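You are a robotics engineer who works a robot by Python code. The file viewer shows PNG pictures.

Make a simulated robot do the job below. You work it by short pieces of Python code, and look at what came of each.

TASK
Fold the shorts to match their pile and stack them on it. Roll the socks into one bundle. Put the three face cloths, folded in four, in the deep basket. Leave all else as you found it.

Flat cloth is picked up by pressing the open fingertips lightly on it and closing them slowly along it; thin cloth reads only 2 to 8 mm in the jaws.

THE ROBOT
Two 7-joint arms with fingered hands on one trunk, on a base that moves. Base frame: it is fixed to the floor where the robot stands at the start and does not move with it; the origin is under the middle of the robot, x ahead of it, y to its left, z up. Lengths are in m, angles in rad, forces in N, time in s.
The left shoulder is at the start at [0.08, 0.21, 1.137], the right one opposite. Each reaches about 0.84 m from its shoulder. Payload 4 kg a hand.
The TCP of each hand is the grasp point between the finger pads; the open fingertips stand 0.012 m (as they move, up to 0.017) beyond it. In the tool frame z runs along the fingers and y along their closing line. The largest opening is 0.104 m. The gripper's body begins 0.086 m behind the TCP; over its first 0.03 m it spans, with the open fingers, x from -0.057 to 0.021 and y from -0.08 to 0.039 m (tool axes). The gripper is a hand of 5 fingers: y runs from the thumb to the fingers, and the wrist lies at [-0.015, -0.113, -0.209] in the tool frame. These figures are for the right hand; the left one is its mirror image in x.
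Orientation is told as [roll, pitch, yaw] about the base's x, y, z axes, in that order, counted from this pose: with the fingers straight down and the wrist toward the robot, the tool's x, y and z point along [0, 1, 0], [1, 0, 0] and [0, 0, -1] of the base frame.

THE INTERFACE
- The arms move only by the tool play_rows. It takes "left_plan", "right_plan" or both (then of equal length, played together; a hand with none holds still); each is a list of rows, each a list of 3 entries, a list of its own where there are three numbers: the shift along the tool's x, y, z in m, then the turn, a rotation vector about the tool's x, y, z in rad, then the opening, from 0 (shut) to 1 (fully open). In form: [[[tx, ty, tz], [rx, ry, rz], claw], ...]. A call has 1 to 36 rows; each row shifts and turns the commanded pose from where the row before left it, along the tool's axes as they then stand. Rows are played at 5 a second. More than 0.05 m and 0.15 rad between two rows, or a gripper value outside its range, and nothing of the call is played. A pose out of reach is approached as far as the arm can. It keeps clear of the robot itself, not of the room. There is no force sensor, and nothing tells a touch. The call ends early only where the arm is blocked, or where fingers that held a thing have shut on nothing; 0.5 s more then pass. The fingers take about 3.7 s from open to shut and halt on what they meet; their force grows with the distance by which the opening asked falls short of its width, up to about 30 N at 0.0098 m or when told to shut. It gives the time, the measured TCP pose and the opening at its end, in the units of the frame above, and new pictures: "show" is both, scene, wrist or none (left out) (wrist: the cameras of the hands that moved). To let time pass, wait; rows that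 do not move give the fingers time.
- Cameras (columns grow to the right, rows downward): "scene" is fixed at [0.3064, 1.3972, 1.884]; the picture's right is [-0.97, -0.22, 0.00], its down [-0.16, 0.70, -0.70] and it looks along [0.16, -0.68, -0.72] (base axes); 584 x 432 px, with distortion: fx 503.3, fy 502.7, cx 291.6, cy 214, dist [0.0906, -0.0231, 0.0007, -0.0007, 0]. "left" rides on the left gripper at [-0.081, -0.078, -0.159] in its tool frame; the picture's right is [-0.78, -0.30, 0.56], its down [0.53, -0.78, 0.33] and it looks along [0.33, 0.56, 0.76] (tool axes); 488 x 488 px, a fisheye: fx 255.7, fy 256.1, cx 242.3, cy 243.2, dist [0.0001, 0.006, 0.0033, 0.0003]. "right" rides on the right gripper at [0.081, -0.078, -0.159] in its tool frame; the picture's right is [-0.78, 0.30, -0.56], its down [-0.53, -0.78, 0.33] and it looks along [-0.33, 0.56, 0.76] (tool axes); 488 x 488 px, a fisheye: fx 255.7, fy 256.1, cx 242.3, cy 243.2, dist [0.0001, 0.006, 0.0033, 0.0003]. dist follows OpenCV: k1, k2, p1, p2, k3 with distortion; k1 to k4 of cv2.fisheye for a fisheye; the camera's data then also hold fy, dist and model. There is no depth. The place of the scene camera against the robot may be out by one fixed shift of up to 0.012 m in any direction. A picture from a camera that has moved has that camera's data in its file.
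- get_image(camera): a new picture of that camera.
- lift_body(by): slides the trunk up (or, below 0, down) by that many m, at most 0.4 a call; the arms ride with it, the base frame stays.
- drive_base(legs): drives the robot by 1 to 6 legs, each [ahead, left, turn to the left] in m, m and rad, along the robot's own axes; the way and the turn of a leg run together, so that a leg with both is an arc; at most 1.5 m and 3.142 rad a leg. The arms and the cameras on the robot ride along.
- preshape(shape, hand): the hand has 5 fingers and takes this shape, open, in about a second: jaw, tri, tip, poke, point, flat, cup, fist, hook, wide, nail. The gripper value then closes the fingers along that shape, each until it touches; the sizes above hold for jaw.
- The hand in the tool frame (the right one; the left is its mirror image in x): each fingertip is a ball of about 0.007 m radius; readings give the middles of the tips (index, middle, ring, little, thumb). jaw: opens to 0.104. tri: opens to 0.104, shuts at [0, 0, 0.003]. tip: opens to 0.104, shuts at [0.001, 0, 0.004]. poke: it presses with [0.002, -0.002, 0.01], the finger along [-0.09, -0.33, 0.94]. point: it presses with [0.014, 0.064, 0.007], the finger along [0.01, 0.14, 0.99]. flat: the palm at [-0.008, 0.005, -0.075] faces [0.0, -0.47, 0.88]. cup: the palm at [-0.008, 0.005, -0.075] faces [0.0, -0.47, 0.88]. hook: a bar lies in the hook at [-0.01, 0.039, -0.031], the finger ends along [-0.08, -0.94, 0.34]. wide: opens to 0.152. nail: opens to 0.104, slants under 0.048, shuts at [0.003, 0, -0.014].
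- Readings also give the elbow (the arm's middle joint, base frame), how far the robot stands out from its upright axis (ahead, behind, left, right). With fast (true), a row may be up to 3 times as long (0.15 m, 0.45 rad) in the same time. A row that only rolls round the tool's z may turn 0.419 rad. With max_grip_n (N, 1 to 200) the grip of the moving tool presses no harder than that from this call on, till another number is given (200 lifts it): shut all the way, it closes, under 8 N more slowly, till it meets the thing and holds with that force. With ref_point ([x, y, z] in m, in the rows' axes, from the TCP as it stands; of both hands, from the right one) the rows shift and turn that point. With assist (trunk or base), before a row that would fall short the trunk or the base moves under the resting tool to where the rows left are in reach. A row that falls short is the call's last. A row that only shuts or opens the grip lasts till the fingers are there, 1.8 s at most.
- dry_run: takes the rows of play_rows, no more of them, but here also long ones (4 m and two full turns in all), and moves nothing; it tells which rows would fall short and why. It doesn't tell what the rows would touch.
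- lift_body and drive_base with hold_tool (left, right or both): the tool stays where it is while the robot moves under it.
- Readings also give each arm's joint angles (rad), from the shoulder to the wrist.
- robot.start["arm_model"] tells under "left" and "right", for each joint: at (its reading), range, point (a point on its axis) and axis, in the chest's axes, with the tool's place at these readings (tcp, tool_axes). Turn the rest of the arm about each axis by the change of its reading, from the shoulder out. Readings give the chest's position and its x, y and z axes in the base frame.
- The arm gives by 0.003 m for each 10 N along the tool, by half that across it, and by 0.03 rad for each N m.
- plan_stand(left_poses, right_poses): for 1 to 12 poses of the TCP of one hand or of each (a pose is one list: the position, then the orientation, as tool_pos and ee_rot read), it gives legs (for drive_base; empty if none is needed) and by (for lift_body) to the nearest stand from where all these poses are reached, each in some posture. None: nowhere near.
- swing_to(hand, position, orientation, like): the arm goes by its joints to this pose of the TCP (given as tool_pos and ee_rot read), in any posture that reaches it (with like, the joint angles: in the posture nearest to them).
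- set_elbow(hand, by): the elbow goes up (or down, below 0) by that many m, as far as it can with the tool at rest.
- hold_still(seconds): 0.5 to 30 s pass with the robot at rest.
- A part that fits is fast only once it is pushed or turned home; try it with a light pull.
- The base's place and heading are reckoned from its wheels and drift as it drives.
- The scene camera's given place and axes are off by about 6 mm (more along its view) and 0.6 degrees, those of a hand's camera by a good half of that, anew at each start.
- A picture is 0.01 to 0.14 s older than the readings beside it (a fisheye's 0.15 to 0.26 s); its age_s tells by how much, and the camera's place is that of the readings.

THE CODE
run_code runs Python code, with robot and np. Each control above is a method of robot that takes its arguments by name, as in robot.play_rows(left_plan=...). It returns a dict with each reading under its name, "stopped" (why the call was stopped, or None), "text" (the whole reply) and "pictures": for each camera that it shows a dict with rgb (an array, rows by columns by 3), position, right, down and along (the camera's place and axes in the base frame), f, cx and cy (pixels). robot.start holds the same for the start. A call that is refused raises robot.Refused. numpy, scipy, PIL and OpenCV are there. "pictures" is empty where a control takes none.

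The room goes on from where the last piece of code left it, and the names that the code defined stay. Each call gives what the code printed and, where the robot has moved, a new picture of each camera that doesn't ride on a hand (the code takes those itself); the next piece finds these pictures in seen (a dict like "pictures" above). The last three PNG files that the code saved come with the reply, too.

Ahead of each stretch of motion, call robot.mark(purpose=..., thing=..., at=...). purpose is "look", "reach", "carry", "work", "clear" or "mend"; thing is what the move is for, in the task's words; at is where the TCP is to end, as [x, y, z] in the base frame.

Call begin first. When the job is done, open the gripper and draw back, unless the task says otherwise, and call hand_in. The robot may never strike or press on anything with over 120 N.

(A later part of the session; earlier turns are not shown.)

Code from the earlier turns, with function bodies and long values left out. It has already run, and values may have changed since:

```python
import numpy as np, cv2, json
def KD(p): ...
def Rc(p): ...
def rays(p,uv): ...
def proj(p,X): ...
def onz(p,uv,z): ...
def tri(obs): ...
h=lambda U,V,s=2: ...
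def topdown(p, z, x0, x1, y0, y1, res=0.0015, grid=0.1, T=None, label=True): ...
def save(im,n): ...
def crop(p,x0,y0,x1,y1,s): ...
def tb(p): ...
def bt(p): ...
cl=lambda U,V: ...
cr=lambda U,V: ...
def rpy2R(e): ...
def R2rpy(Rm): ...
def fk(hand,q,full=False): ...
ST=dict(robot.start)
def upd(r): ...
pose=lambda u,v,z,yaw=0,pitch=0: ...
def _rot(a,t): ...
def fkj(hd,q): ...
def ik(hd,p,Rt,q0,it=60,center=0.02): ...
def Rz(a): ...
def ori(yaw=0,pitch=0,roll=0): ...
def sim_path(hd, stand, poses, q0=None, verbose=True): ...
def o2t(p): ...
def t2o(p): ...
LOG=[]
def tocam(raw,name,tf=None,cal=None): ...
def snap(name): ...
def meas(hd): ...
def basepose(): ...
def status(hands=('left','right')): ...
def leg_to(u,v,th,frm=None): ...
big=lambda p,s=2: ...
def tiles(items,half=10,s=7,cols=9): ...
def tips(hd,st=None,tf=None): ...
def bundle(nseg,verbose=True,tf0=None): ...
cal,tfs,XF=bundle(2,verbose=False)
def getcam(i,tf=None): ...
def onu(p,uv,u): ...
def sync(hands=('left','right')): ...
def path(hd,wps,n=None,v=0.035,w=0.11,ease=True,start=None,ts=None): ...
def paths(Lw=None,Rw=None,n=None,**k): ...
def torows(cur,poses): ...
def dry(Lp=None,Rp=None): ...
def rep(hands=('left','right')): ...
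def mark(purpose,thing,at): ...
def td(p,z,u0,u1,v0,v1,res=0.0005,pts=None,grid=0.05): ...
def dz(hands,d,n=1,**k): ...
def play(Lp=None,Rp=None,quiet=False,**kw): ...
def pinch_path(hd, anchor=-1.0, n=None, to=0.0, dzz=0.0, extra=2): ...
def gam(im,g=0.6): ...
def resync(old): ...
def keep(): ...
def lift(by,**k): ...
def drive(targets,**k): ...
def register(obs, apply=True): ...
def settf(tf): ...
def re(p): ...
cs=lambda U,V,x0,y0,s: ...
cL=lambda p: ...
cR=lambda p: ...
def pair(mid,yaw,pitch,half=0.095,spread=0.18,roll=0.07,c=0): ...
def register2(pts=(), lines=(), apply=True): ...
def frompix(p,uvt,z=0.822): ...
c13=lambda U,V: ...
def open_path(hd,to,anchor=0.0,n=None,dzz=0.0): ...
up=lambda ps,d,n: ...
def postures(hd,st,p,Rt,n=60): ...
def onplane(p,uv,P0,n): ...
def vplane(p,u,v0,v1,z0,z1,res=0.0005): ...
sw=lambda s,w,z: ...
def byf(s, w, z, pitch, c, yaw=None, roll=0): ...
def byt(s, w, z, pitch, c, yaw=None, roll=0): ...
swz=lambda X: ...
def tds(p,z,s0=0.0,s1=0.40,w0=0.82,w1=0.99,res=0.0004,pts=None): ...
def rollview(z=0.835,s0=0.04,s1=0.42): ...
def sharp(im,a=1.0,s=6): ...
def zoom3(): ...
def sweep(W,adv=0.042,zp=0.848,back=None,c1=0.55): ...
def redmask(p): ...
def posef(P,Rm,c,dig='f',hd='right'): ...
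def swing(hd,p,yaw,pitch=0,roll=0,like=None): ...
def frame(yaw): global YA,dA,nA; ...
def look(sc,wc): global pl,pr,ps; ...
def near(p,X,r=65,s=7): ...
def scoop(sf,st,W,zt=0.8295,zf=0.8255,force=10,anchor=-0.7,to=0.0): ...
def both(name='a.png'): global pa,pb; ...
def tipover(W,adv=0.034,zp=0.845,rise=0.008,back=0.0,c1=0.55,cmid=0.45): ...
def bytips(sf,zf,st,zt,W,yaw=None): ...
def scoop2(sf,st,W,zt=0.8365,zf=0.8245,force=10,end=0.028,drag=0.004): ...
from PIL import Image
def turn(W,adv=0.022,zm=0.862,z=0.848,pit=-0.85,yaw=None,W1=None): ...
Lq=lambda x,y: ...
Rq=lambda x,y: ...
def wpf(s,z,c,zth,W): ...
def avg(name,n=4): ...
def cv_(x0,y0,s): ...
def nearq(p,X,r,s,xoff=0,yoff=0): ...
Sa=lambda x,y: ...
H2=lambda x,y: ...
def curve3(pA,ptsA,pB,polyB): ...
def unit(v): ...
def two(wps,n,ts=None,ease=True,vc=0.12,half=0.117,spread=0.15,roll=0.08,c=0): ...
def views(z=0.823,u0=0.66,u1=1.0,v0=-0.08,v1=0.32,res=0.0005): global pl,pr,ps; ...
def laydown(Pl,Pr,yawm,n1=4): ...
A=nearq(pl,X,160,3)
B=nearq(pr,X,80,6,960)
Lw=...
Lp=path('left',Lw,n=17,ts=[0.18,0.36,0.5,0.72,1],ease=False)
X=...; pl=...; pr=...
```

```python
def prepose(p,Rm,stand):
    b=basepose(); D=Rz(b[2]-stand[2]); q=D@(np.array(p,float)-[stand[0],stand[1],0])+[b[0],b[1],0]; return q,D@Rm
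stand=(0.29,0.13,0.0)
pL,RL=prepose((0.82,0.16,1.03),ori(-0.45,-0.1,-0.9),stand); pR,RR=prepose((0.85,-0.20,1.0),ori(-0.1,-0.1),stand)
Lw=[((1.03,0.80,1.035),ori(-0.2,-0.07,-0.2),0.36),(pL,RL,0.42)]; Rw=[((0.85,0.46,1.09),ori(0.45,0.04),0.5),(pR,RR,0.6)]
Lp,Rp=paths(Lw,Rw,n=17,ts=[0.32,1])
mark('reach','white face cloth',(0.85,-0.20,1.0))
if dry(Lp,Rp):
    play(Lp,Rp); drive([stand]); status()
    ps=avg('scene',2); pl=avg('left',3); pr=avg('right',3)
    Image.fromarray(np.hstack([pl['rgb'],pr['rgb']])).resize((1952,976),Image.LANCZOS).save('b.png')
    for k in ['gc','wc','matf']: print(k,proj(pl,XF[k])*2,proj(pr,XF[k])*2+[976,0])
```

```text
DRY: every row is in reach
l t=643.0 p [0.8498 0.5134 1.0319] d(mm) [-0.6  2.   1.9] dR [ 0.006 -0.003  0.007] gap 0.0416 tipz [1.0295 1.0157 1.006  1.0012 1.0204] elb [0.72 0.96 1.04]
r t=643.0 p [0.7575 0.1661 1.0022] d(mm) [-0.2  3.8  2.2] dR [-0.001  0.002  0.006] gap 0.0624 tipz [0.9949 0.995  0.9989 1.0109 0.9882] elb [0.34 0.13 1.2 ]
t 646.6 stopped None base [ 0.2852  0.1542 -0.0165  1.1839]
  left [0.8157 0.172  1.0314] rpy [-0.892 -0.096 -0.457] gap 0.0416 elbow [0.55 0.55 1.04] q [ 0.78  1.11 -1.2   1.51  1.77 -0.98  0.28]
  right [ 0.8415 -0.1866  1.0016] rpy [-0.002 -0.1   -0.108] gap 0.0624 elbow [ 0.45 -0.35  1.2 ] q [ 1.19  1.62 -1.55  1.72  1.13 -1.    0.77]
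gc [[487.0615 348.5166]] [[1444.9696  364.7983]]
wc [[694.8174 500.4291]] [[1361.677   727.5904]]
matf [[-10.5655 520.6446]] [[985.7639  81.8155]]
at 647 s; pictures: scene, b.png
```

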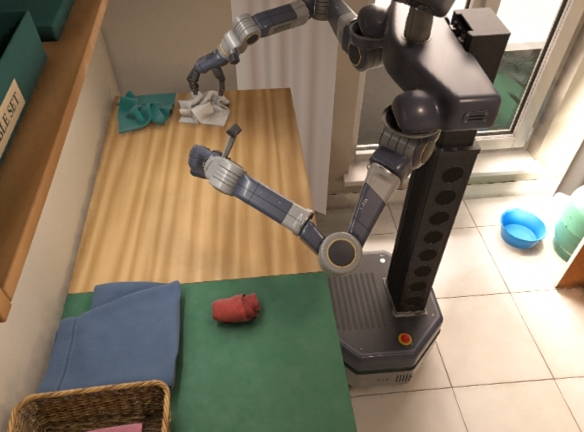

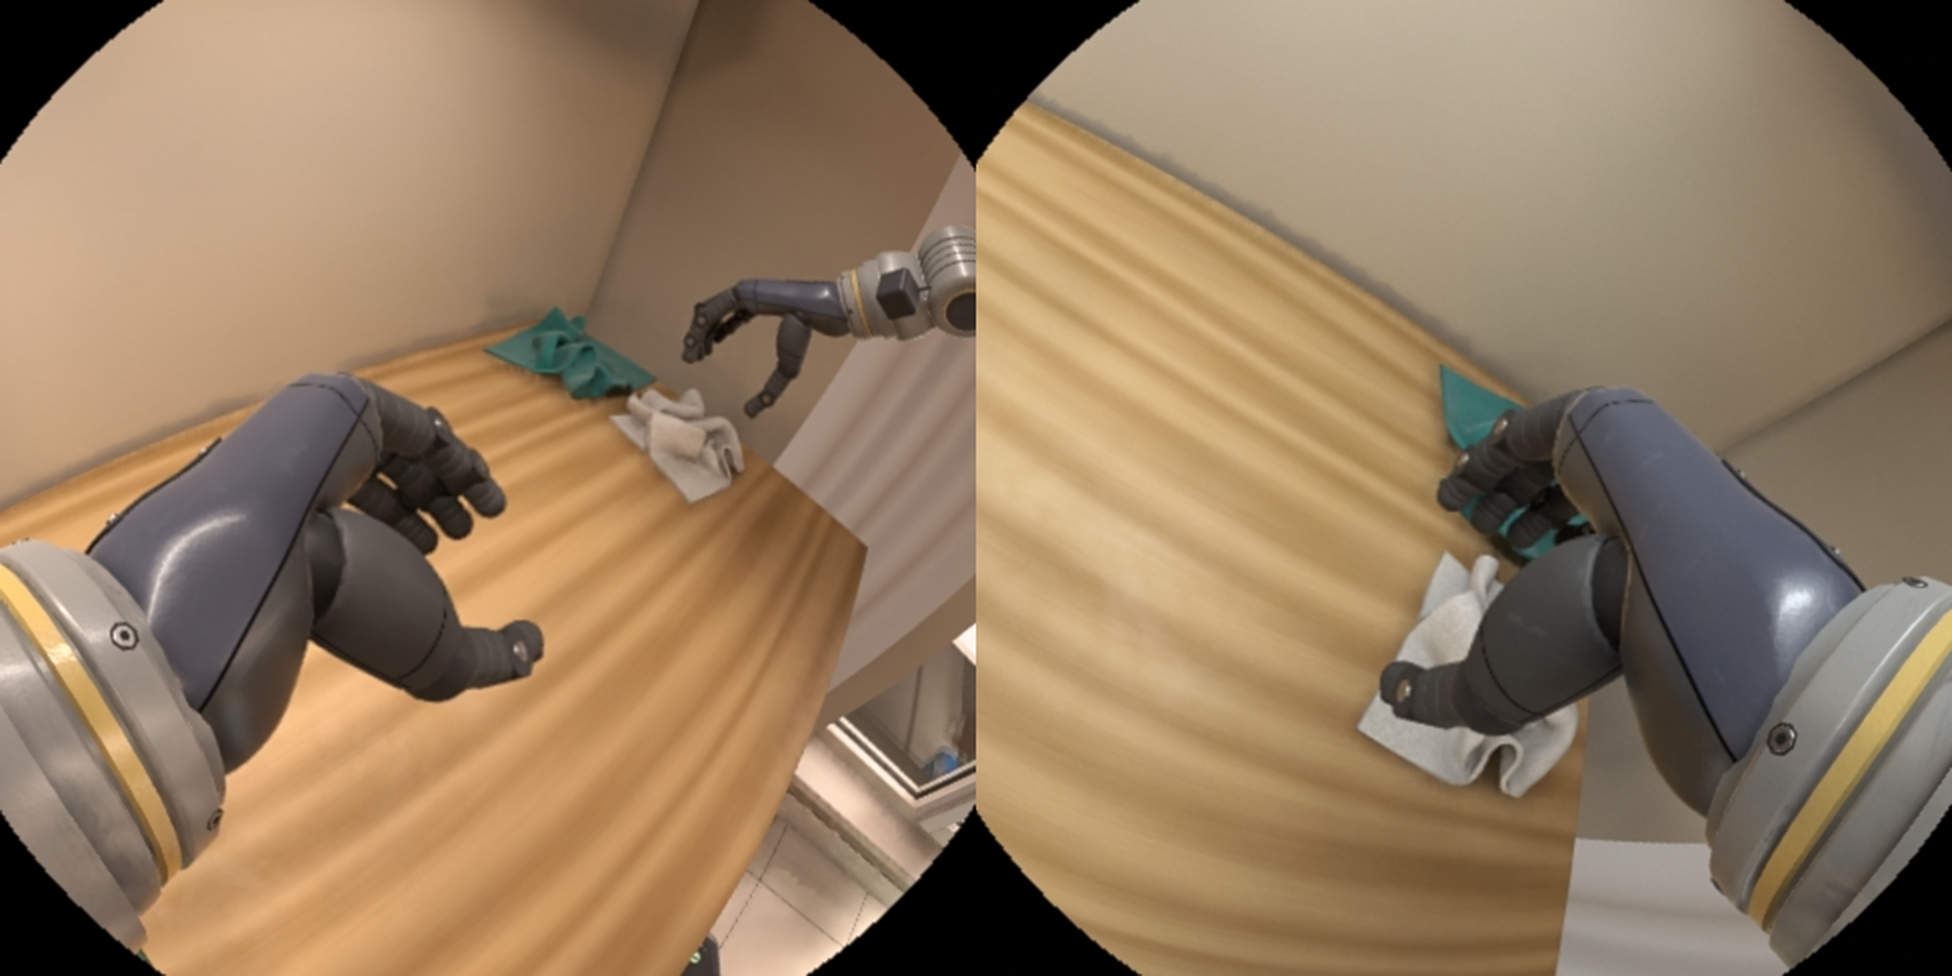

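```python
XF['wc']=np.array([0.8059,-0.2455,0.825]); XF['tc']=np.array([0.547,-0.478,0.82])
register2(pts=[(pl,H2(485,350),XF['gc']),(pl,H2(691,503),XF['wc']),(pl,H2(867,547),XF['tc']),(pr,H2(1441-976,365),XF['gc']),(pr,H2(1357-976,729),XF['wc'])])
pl=re(pl); pr=re(pr)
def logpic(i):
    l=LOG[i]; p=tocam(l['raw'],l['name'],tf=l['tf']); p['id']=i; return p
Xw=np.array([0.89,-0.32,0.84]); cand=[]
for i in range(len(LOG)-110,len(LOG)):
    if LOG[i]['name']=='scene': continue
    p=logpic(i); uv=proj(p,Xw[None])[0]; d=np.linalg.norm(p['position']-Xw)
    if np.hypot(uv[0]-243,uv[1]-243)<260 and 20<uv[0]<468 and 20<uv[1]<468 and d<0.68: cand.append(i); print(i,p['name'],p['position'].round(2),uv.round(),round(d,2))
```

```text
reg [-0.0012 -0.0091  0.0111] res [ 0.5  0.1  1.1  0.5  0.8 -0.5  0.3 -0.6 -0.2 -0.7]
339 left [0.67 0.19 1.15] [265. 121.] 0.64
340 right [ 0.64 -0.09  1.18] [262. 264.] 0.48
345 left [0.67 0.19 1.15] [265. 121.] 0.64
346 left [0.67 0.19 1.15] [265. 121.] 0.64
347 left [0.67 0.19 1.15] [265. 121.] 0.64
348 left [0.67 0.19 1.15] [265. 121.] 0.64
349 right [ 0.64 -0.09  1.18] [262. 264.] 0.48
350 right [ 0.64 -0.09  1.18] [262. 264.] 0.48
351 right [ 0.64 -0.09  1.18] [262. 264.] 0.48
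352 right [ 0.64 -0.09  1.18] [262. 264.] 0.48
353 right [ 0.66 -0.18  1.05] [283. 217.] 0.34
354 right [ 0.66 -0.18  1.05] [283. 217.] 0.34
355 left [0.67 0.19 1.15] [265. 121.] 0.64
356 left [0.67 0.19 1.15] [265. 121.] 0.64
357 right [ 0.66 -0.18  0.99] [323. 199.] 0.31
358 left [0.67 0.19 1.15] [265. 121.] 0.64
359 right [ 0.66 -0.17  1.03] [302. 213.] 0.33
360 left [0.67 0.19 1.15] [265. 121.] 0.64
361 right [ 0.66 -0.18  1.03] [296. 213.] 0.34
362 right [ 0.66 -0.18  1.03] [296. 213.] 0.34
363 left [0.67 0.19 1.15] [265. 121.] 0.64
364 left [0.67 0.19 1.15] [265. 121.] 0.64
365 right [ 0.67 -0.18  1.  ] [328. 194.] 0.3
366 left [0.67 0.19 1.15] [265. 121.] 0.64
367 right [ 0.69 -0.18  1.  ] [332. 197.] 0.29
368 left [0.67 0.19 1.15] [265. 121.] 0.64
369 right [ 0.68 -0.18  1.  ] [336. 188.] 0.3
370 left [0.67 0.19 1.15] [265. 121.] 0.64
371 right [ 0.68 -0.17  1.04] [315. 201.] 0.32
372 left [0.67 0.19 1.15] [265. 121.] 0.64
373 right [ 0.63 -0.18  0.99] [319. 183.] 0.33
374 left [0.67 0.19 1.15] [265. 121.] 0.64
377 right [0.63 0.04 1.3 ] [257. 429.] 0.64
380 right [0.63 0.04 1.3 ] [257. 429.] 0.64
382 left [0.77 0.21 1.17] [254. 330.] 0.64
384 right [0.63 0.04 1.3 ] [257. 429.] 0.64
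385 left [0.75 0.15 1.16] [238. 329.] 0.58
387 left [0.69 0.15 1.28] [350. 299.] 0.68
390 left [0.66 0.1  1.32] [457. 233.] 0.68
391 right [ 0.7  -0.27  1.14] [464. 283.] 0.36
393 left [0.66 0.1  1.32] [457. 233.] 0.68
394 right [ 0.7  -0.27  1.14] [464. 283.] 0.36
396 left [0.66 0.1  1.32] [457. 233.] 0.68
398 left [0.66 0.1  1.32] [457. 233.] 0.68
401 right [0.78 0.06 1.26] [295. 434.] 0.57
404 right [0.63 0.05 1.08] [372. 346.] 0.51
407 right [0.81 0.07 1.03] [410. 363.] 0.44
410 right [0.78 0.06 1.03] [389. 383.] 0.44
411 left [0.74 0.2  0.99] [146. 126.] 0.56
412 right [ 0.71 -0.1   1.12] [279. 438.] 0.41
413 left [0.73 0.2  1.15] [206. 151.] 0.62
414 right [ 0.71 -0.1   1.12] [279. 439.] 0.41
434 right [ 0.76 -0.1   1.15] [250. 322.] 0.4
435 right [ 0.76 -0.1   1.15] [250. 322.] 0.4
436 right [ 0.76 -0.1   1.15] [250. 322.] 0.4
at 647 s; pictures: none, as the robot has not moved
```

```python
V=[logpic(i) for i in (391,401,412,411,385)]+[pl]
rs=[80,55,60,60,50,50]
tiles=[cv2.resize(near(p,Xw,r,6),(660,660)) for p,r in zip(V,rs)]
save(np.vstack([np.hstack(tiles[:3]),np.hstack(tiles[3:])]),'a.png')
Q=[nearq(p,Xw,r,330/r,660*(k%3),660*(k//3)) for k,(p,r) in enumerate(zip(V,rs))]
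```

```text
at 647 s; pictures: a.png
```

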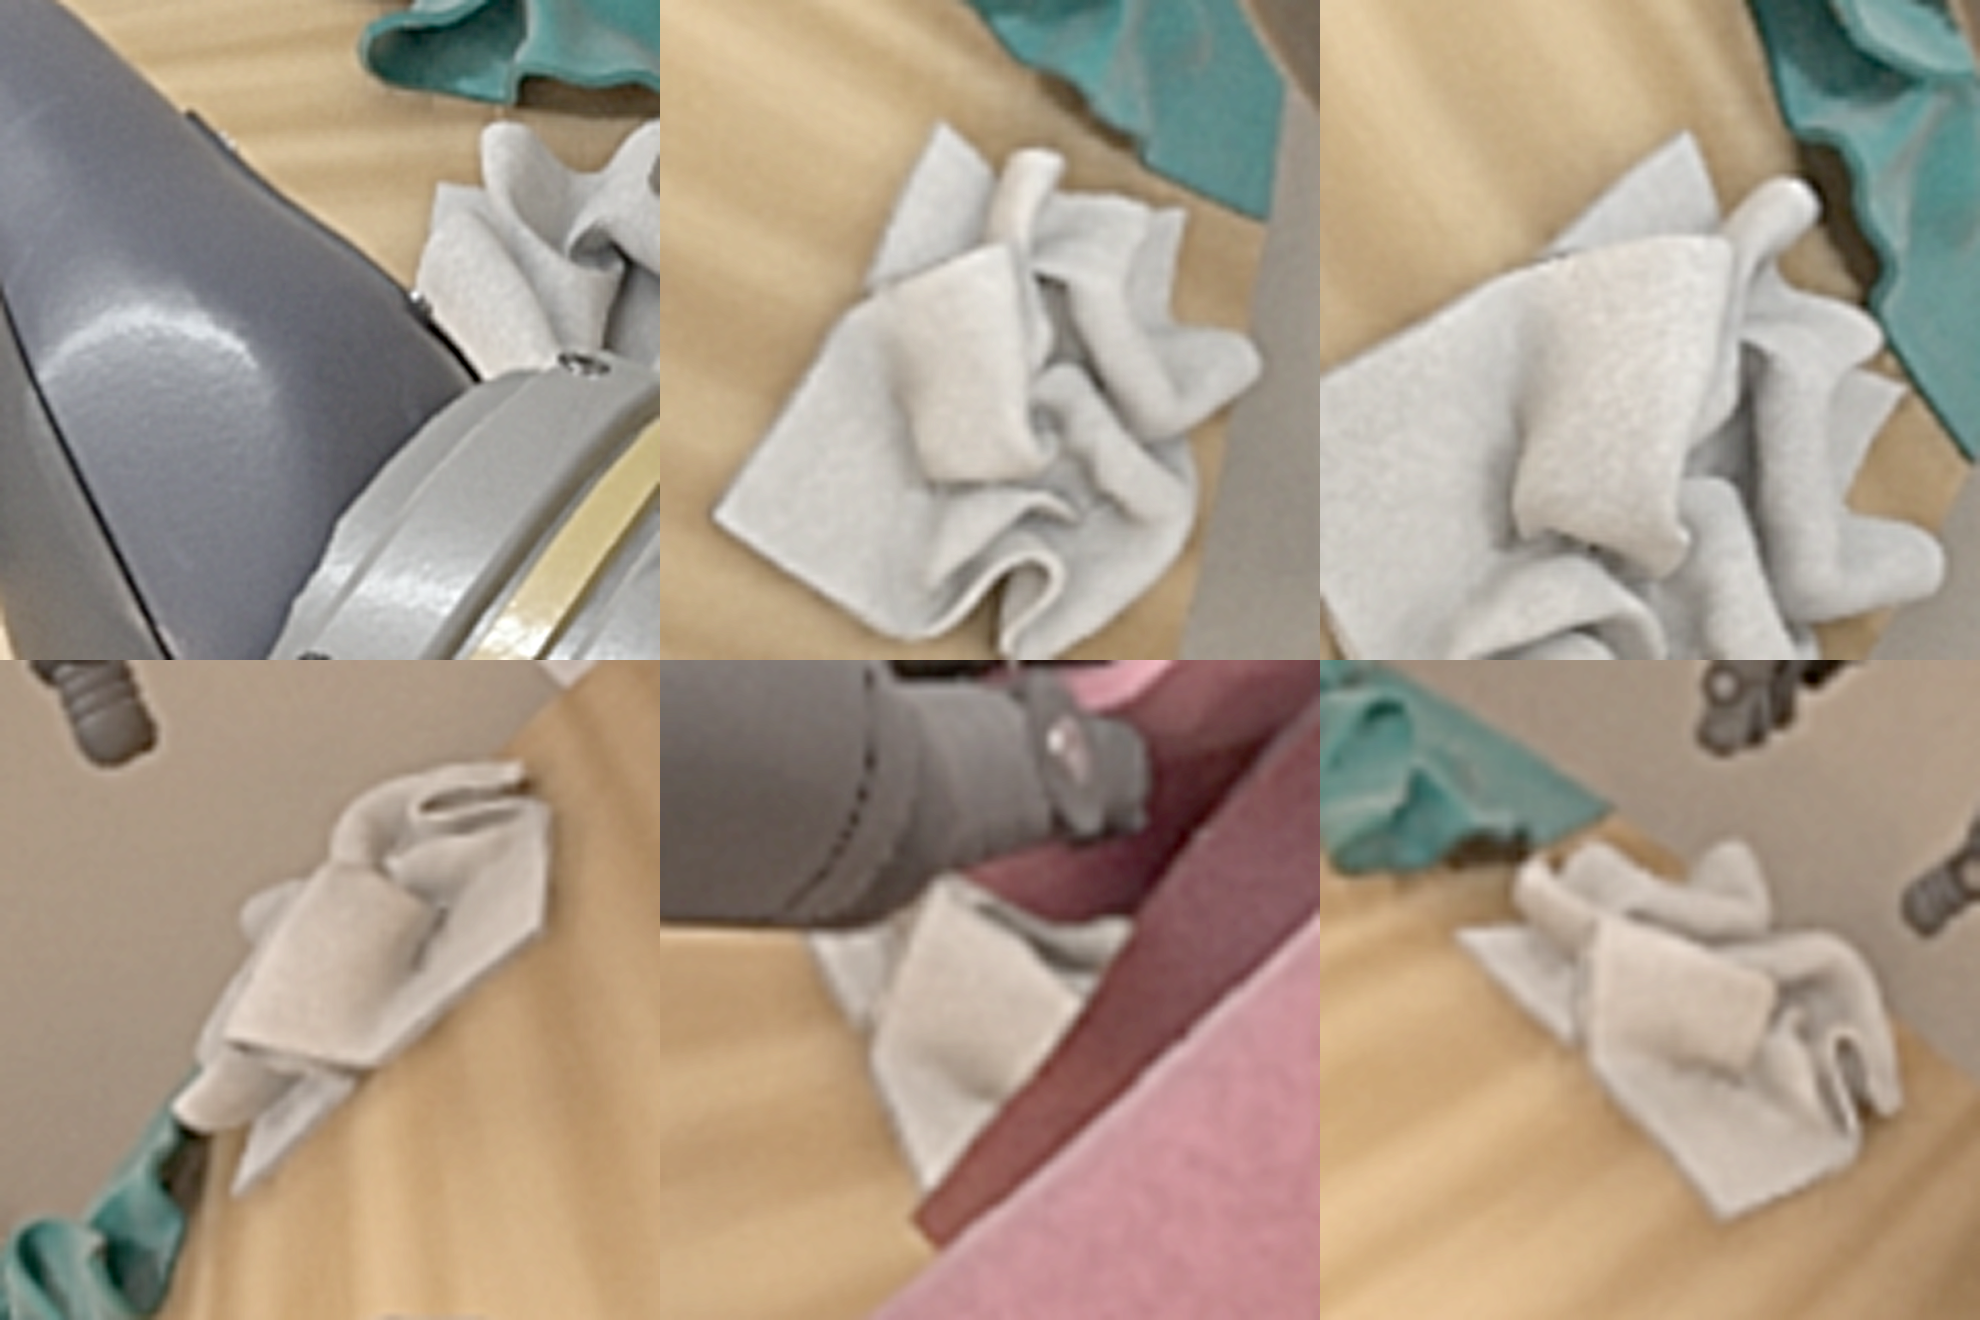

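```python
print('edge apex',tri([(V[1],Q[1](1008,245)),(V[2],Q[2](1730,240)),(V[3],Q[3](228,1040)),(V[5],Q[5](1605,915))]))
print('inner end',tri([(V[1],Q[1](1045,462)),(V[2],Q[2](1688,545)),(V[3],Q[3](385,875)),(V[5],Q[5](1772,985))]))
print('inner foot',tri([(V[1],Q[1](930,478)),(V[2],Q[2](1517,525)),(V[5],Q[5](1745,1068))]))
print('edge foot',tri([(V[1],Q[1](850,312)),(V[3],Q[3](378,1065)),(V[5],Q[5](1592,1062))]))
print('B',tri([(V[1],Q[1](940,122)),(V[2],Q[2](1687,130)),(V[3],Q[3](235,1197)),(V[5],Q[5](1455,932))]))
print('horn',tri([(V[1],Q[1](1040,155)),(V[2],Q[2](1800,190)),(V[3],Q[3](180,1115)),(V[5],Q[5](1528,865))]))
save(np.hstack([gam(td(p,0.86,0.76,1.0,-0.48,-0.22,res=0.0004),0.8) for p in (V[1],V[2],V[5])]),'a.png')
```

```text
edge apex (array([ 0.9161, -0.2884,  0.8699]), [0.0025, 0.0009, 0.0022, 0.0026])
inner end (array([ 0.852 , -0.3449,  0.8564]), [0.0031, 0.0048, 0.007, 0.0056])
inner foot (array([ 0.8375, -0.3127,  0.8386]), [0.0026, 0.0029, 0.0053])
edge foot (array([ 0.8865, -0.2698,  0.8247]), [0.0025, 0.0009, 0.003])
B (array([ 0.9648, -0.2835,  0.8264]), [0.003, 0.0024, 0.0015, 0.0038])
horn (array([ 0.9567, -0.3047,  0.8597]), [0.0041, 0.0021, 0.0027, 0.0034])
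at 647 s; pictures: a.png
```

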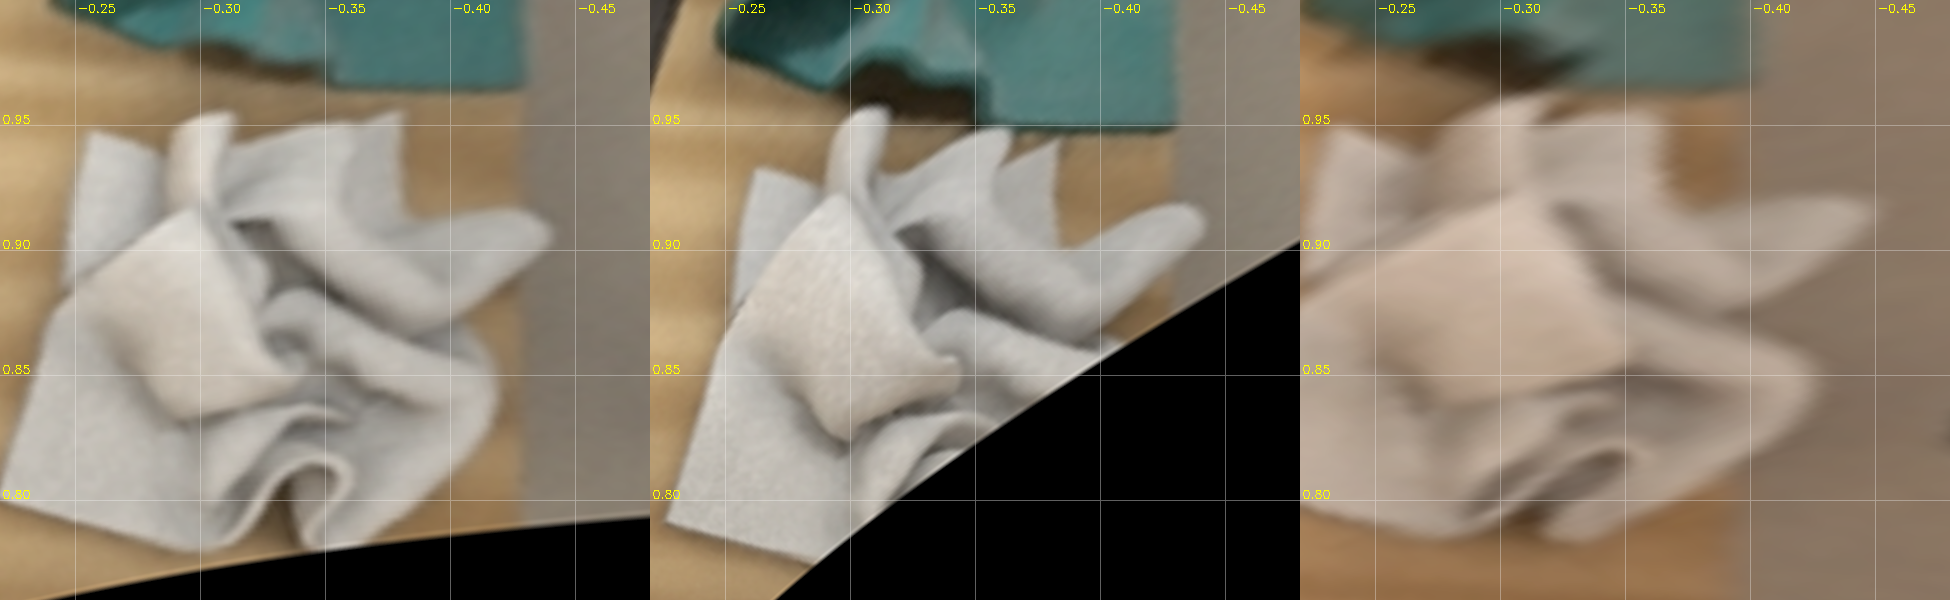

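```python
RmR=ori(-0.82,0.05); G=np.array([0.895,-0.290,0.848])
mark('reach','white face cloth',G)
Rp=path('right',[(G+[0,0.004,0.055],RmR,0.56),(G,RmR,0.55)],n=13,ts=[0.65,1])
if dry(None,Rp):
    play(None,Rp)
    pr=snap('right'); pl=snap('left'); a=np.hstack([near(pr,G,90,5),near(pl,G,45,10)])
    save(a,'a.png')
```

```text
DRY: every row is in reach
r t=649.5 p [ 0.8939 -0.2861  0.8508] d(mm) [-1.1  3.9  2.8] dR [0.001 0.001 0.005] gap 0.0578 tipz [0.8379 0.838  0.8419 0.8536 0.8427] elb [ 0.53 -0.31  1.13]
at 650 s; pictures: scene, a.png
```

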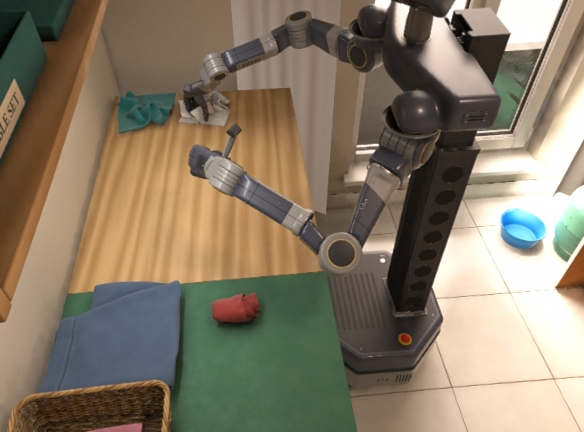

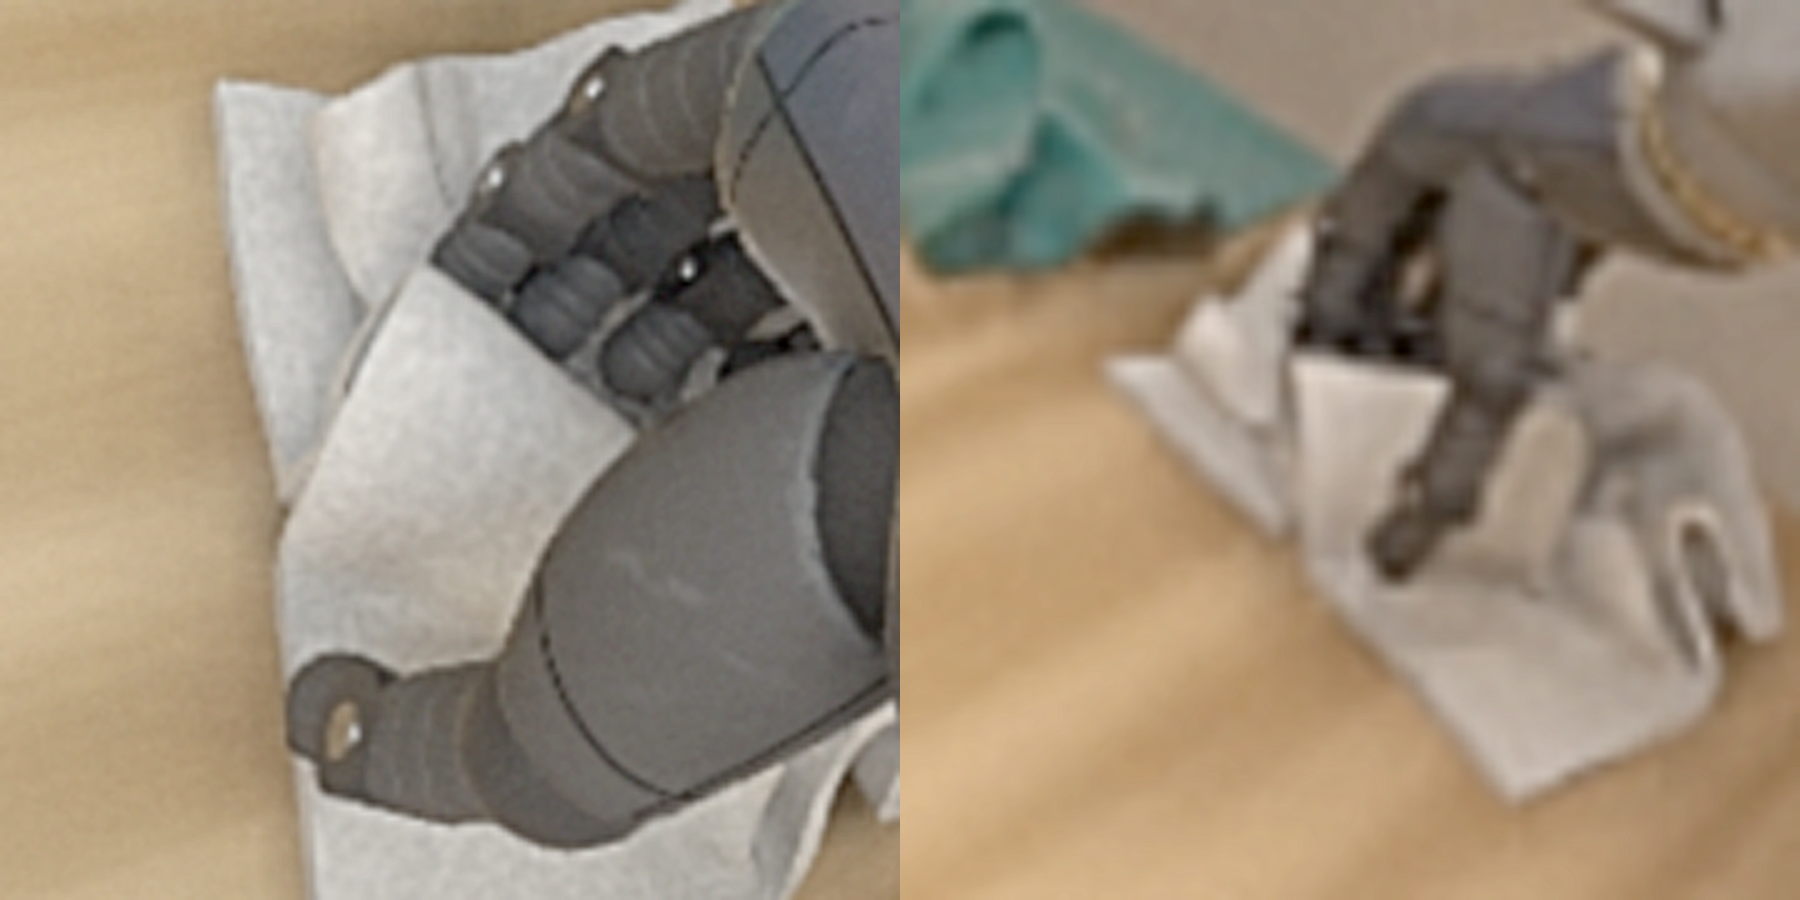

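```python
seq=pinch_path('right',anchor=0.15,dzz=-0.003,extra=3); n=len(seq)
seq=[(p+np.array([-0.006,-0.0055,0])*min(1,(i+1)/5),R_,c) for i,(p,R_,c) in enumerate(seq)]
play(None,seq,max_grip_n=12)
if ST['right_opening' if 'right_opening' in ST else [k for k in ST if k.startswith('right') and ('gap' in k or 'open' in k or 'grip' in k)][0]]>0.002:
    mark('carry','white face cloth',(0.80,-0.01,1.19))
    Rp=path('right',[((0.885,-0.275,0.98),ori(-0.55,-0.05),0),((0.80,-0.01,1.19),ori(0.15,-0.25),0)],n=20,ts=[0.38,1])
    if dry(None,Rp):
        play(None,Rp); upd(robot.hold_still(seconds=1.0))
        ps=snap('scene'); pl=snap('left'); pr=snap('right')
        Image.fromarray(np.hstack([pl['rgb'],pr['rgb']])).resize((1952,976),Image.LANCZOS).save('b.png')
        save(near(ps,(0.80,0,1.03),70,7),'a.png')
```

```text
r t=653.6 p [ 0.8907 -0.2938  0.8484] d(mm) [-1.   4.6  3.4] dR [0.001 0.001 0.005] gap 0.0086 tipz [0.8367 0.8369 0.8396 0.8531 0.8407] elb [ 0.52 -0.31  1.13]
DRY: every row is in reach
r t=658.1 p [ 0.7972 -0.0045  1.1928] d(mm) [-2.8  5.5  2.8] dR [0.001 0.006 0.003] gap 0.0063 tipz [1.1849 1.1851 1.1857 1.199  1.1833] elb [ 0.55 -0.29  1.23]
at 660 s; pictures: scene, b.png, a.png
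```

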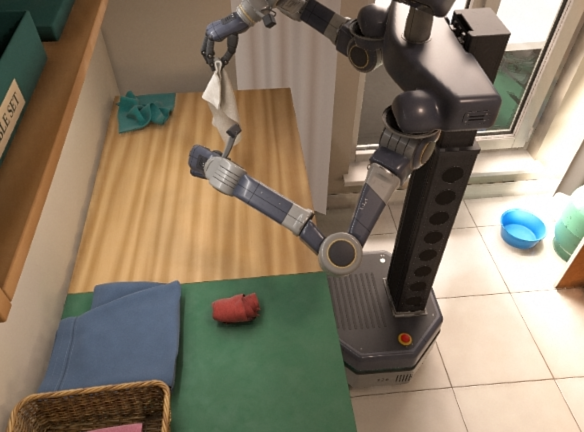

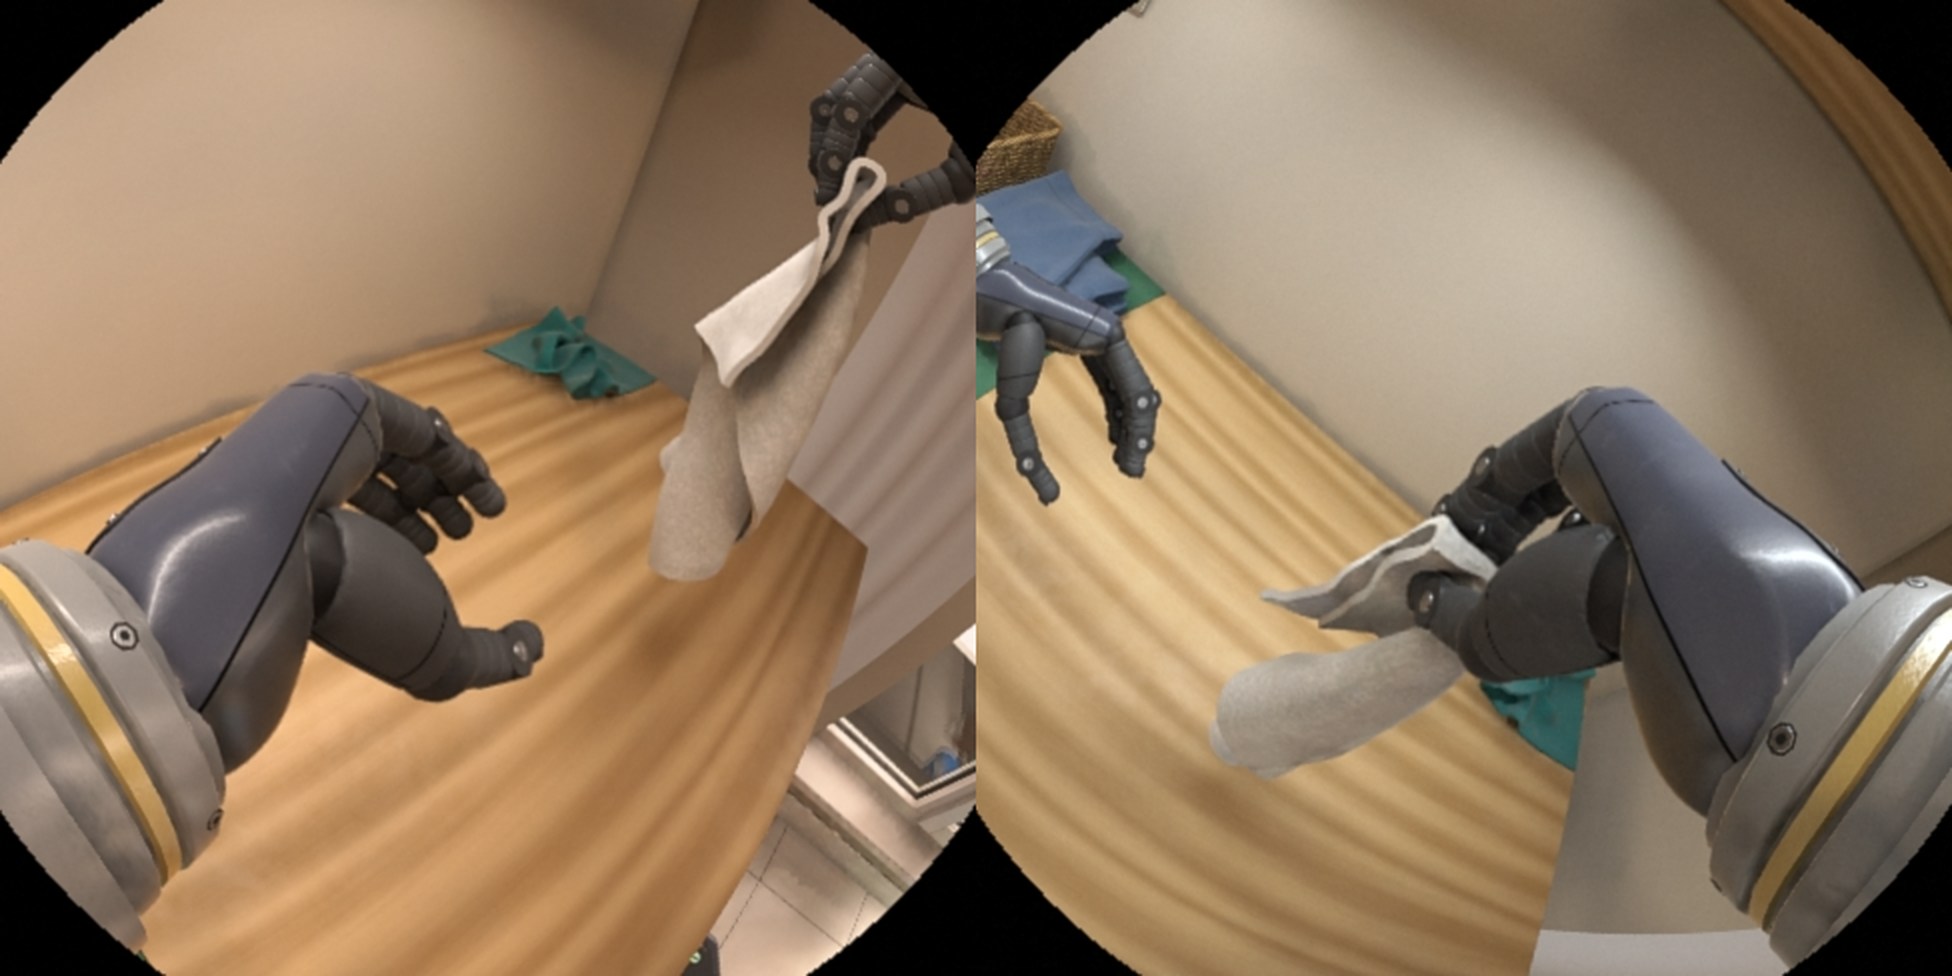

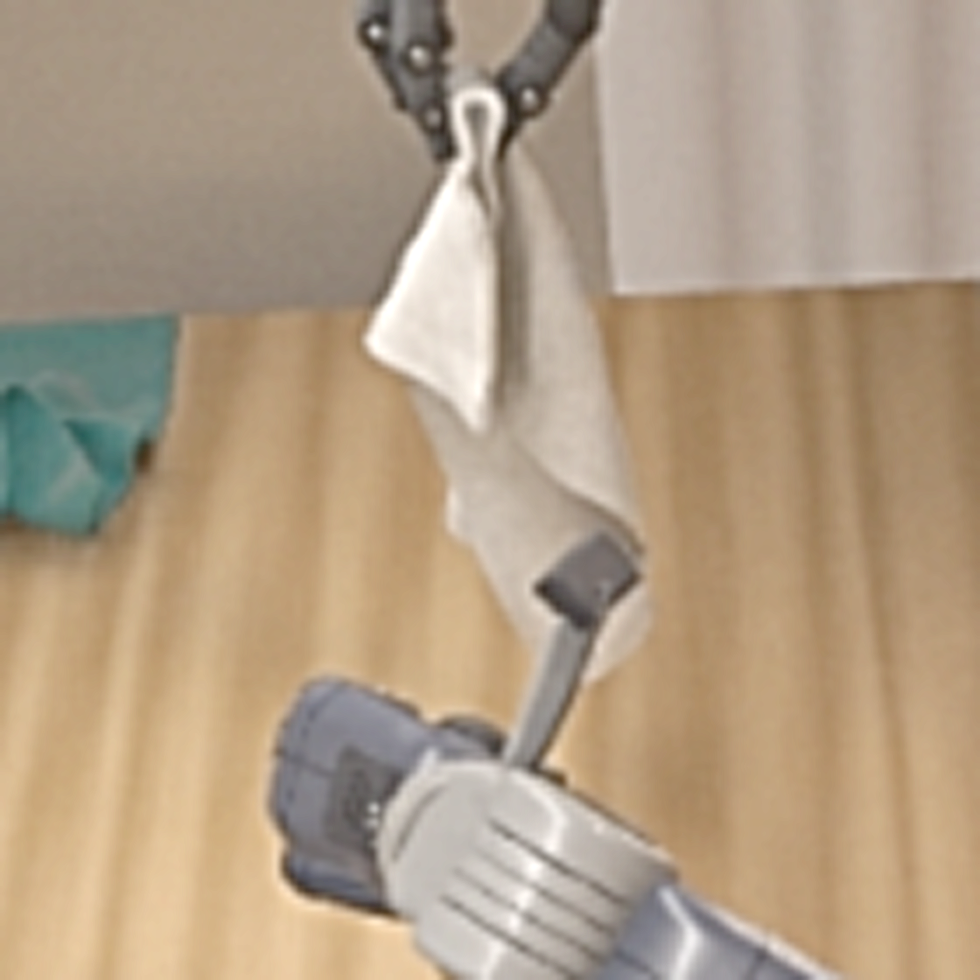

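```python
ps=snap('scene'); pl=snap('left'); pr=snap('right')
save(np.hstack([sharp(gam(crop(pl,320,70,460,240,6),0.9),0.8,8),sharp(gam(crop(pr,120,220,260,390,6),0.9),0.8,8)]),'a.png')
S=nearq(ps,(0.80,0,1.03),70,7)
print('B',tri([(pl,H2(727,386)),(pr,H2(1260-976,596)),(ps,S(480,432))]))
print('other',tri([(pl,H2(696,325)),(ps,S(366,345))]))
```

```text
B (array([0.8026, 0.0408, 1.0885]), [0.0015, 0.0004, 0.0015])
other (array([ 0.8489, -0.0324,  1.0833]), [0.0023, 0.0023])
at 662 s; pictures: a.png
```

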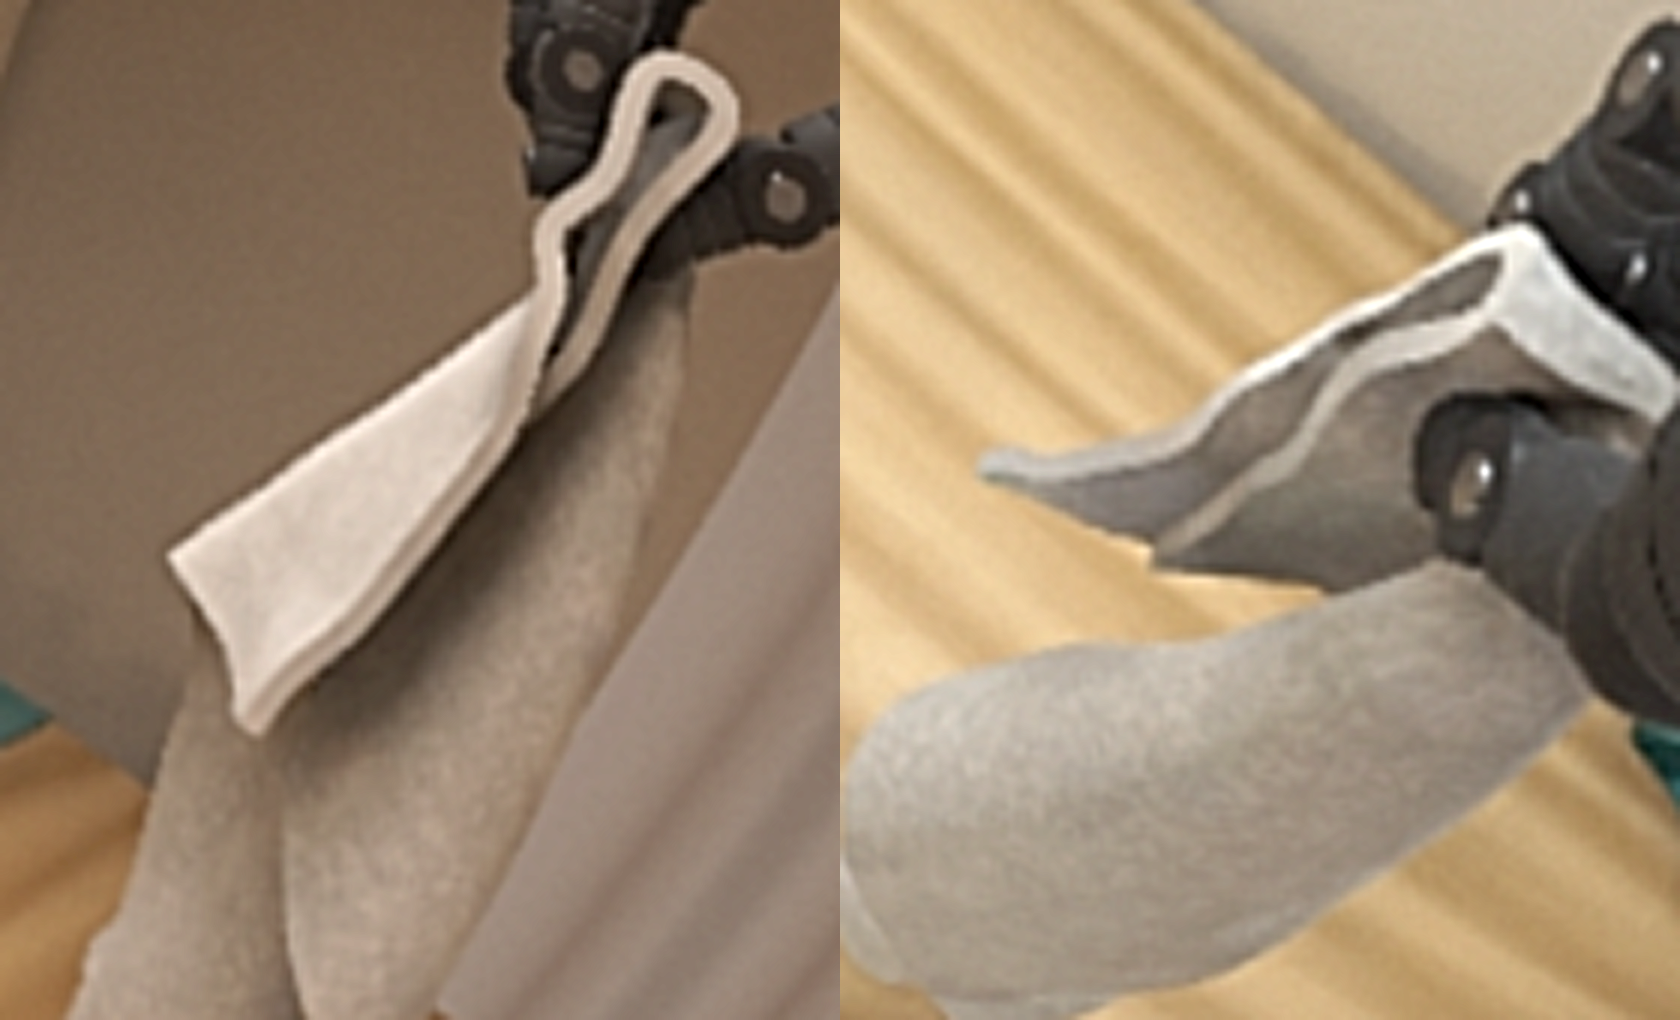

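```python
A=cv_(320,70,6); B=lambda x,y:cv_(120,220,6)(x-840,y)
ap,e=tri([(pl,A(695,65)),(pr,B(1512,250))]); print('apex',ap,e)
Bc,e=tri([(pl,A(255,735)),(pr,B(978,470))]); print('B',Bc,e,np.linalg.norm(Bc-ap))
d=rays(pr,B(1148,570))[0]
for t in np.arange(0.20,0.31,0.01):
    Y=pr['position']+t*d; print(round(t,2),Y.round(3),round(np.linalg.norm(Y-ap),3),(np.array(proj(pl,Y[None])[0])-[320,70])*6)
E1=curve3(pr,[B(1060,470),B(1170,445),B(1240,385)],pl,[A(255,735),A(290,680),A(345,630),A(420,530),A(510,420),A(545,300)])
E2=curve3(pr,[B(1060,510),B(1140,540)],pl,[A(255,735),A(232,690),A(215,630),A(168,552)])
Ea=curve3(pr,[B(1400,350),B(1330,380),B(1295,450)],pl,[A(725,110),A(670,190),A(615,260),A(585,345),A(535,410),A(450,500)])
```

```text
apex [0.7942 0.0156 1.2169] [0.0007, 0.0007]
B [0.8046 0.04   1.0866] [0.0008, 0.0008] 0.13299217504115798
0.2 [0.771 0.019 1.154] 0.067 [649.6351 490.5999]
0.21 [0.775 0.018 1.146] 0.074 [599.8768 517.6323]
0.22 [0.78  0.016 1.137] 0.081 [551.4033 543.9216]
0.23 [0.785 0.014 1.128] 0.089 [504.2567 569.4486]
0.24 [0.79  0.012 1.12 ] 0.097 [458.4706 594.1989]
0.25 [0.795 0.01  1.111] 0.106 [414.0697 618.1629]
0.26 [0.799 0.009 1.103] 0.115 [371.0694 641.3359]
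0.27 [0.804 0.007 1.094] 0.124 [329.4766 663.7177]
0.28 [0.809 0.005 1.085] 0.133 [289.2897 685.3127]
0.29 [0.814 0.003 1.077] 0.142 [250.4994 706.1291]
0.3 [0.818 0.001 1.068] 0.151 [213.0897 726.1786]
[0.8029 0.0303 1.1057] 0.0 47
[0.7981 0.0227 1.1392] 0.0001 124
[0.7976 0.0228 1.1622] 0.0001 177
[0.8099 0.0237 1.0819] 0.0001 14
[0.8169 0.0077 1.0784] 0.0 42
[0.7904 0.0154 1.196 ] 0.0 44
[0.7927 0.0171 1.1809] 0.0 82
[0.7919 0.0128 1.1657] 0.0 120
at 662 s; pictures: none, as the robot has not moved
```

```python
RmL=ori(0.15,-0.18,-1.33); G=np.array([0.8084,0.0200,1.0965]); pre=G-RmL[:,2]*0.06
mark('reach','white face cloth',G)
Lp=path('left',[(pre,RmL,0.34)],n=9)
if dry(Lp,None): play(Lp,None)
pl2=snap('left'); pr2=snap('right'); X=np.array([0.808,0.025,1.095])
save(np.hstack([near(pl2,X,90,5),near(pr2,X,75,6)]),'a.png')
print((np.array(proj(pl2,Bc[None])[0])-nearq(pl2,X,90,5)(0,0))*5,(np.array(proj(pr2,Bc[None])[0])-nearq(pr2,X,75,6)(0,0))*6+[900,0])
```

```text
DRY: every row is in reach
l t=664.2 p [0.7966 0.0793 1.1117] d(mm) [-0.5  2.   1.1] dR [0.007 0.    0.004] gap 0.0353 tipz [1.1148 1.097  1.0829 1.0712 1.0995] elb [0.52 0.47 0.94]
[374.4374 482.8982] [1261.2343  435.34  ]
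at 664 s; pictures: scene, a.png
```

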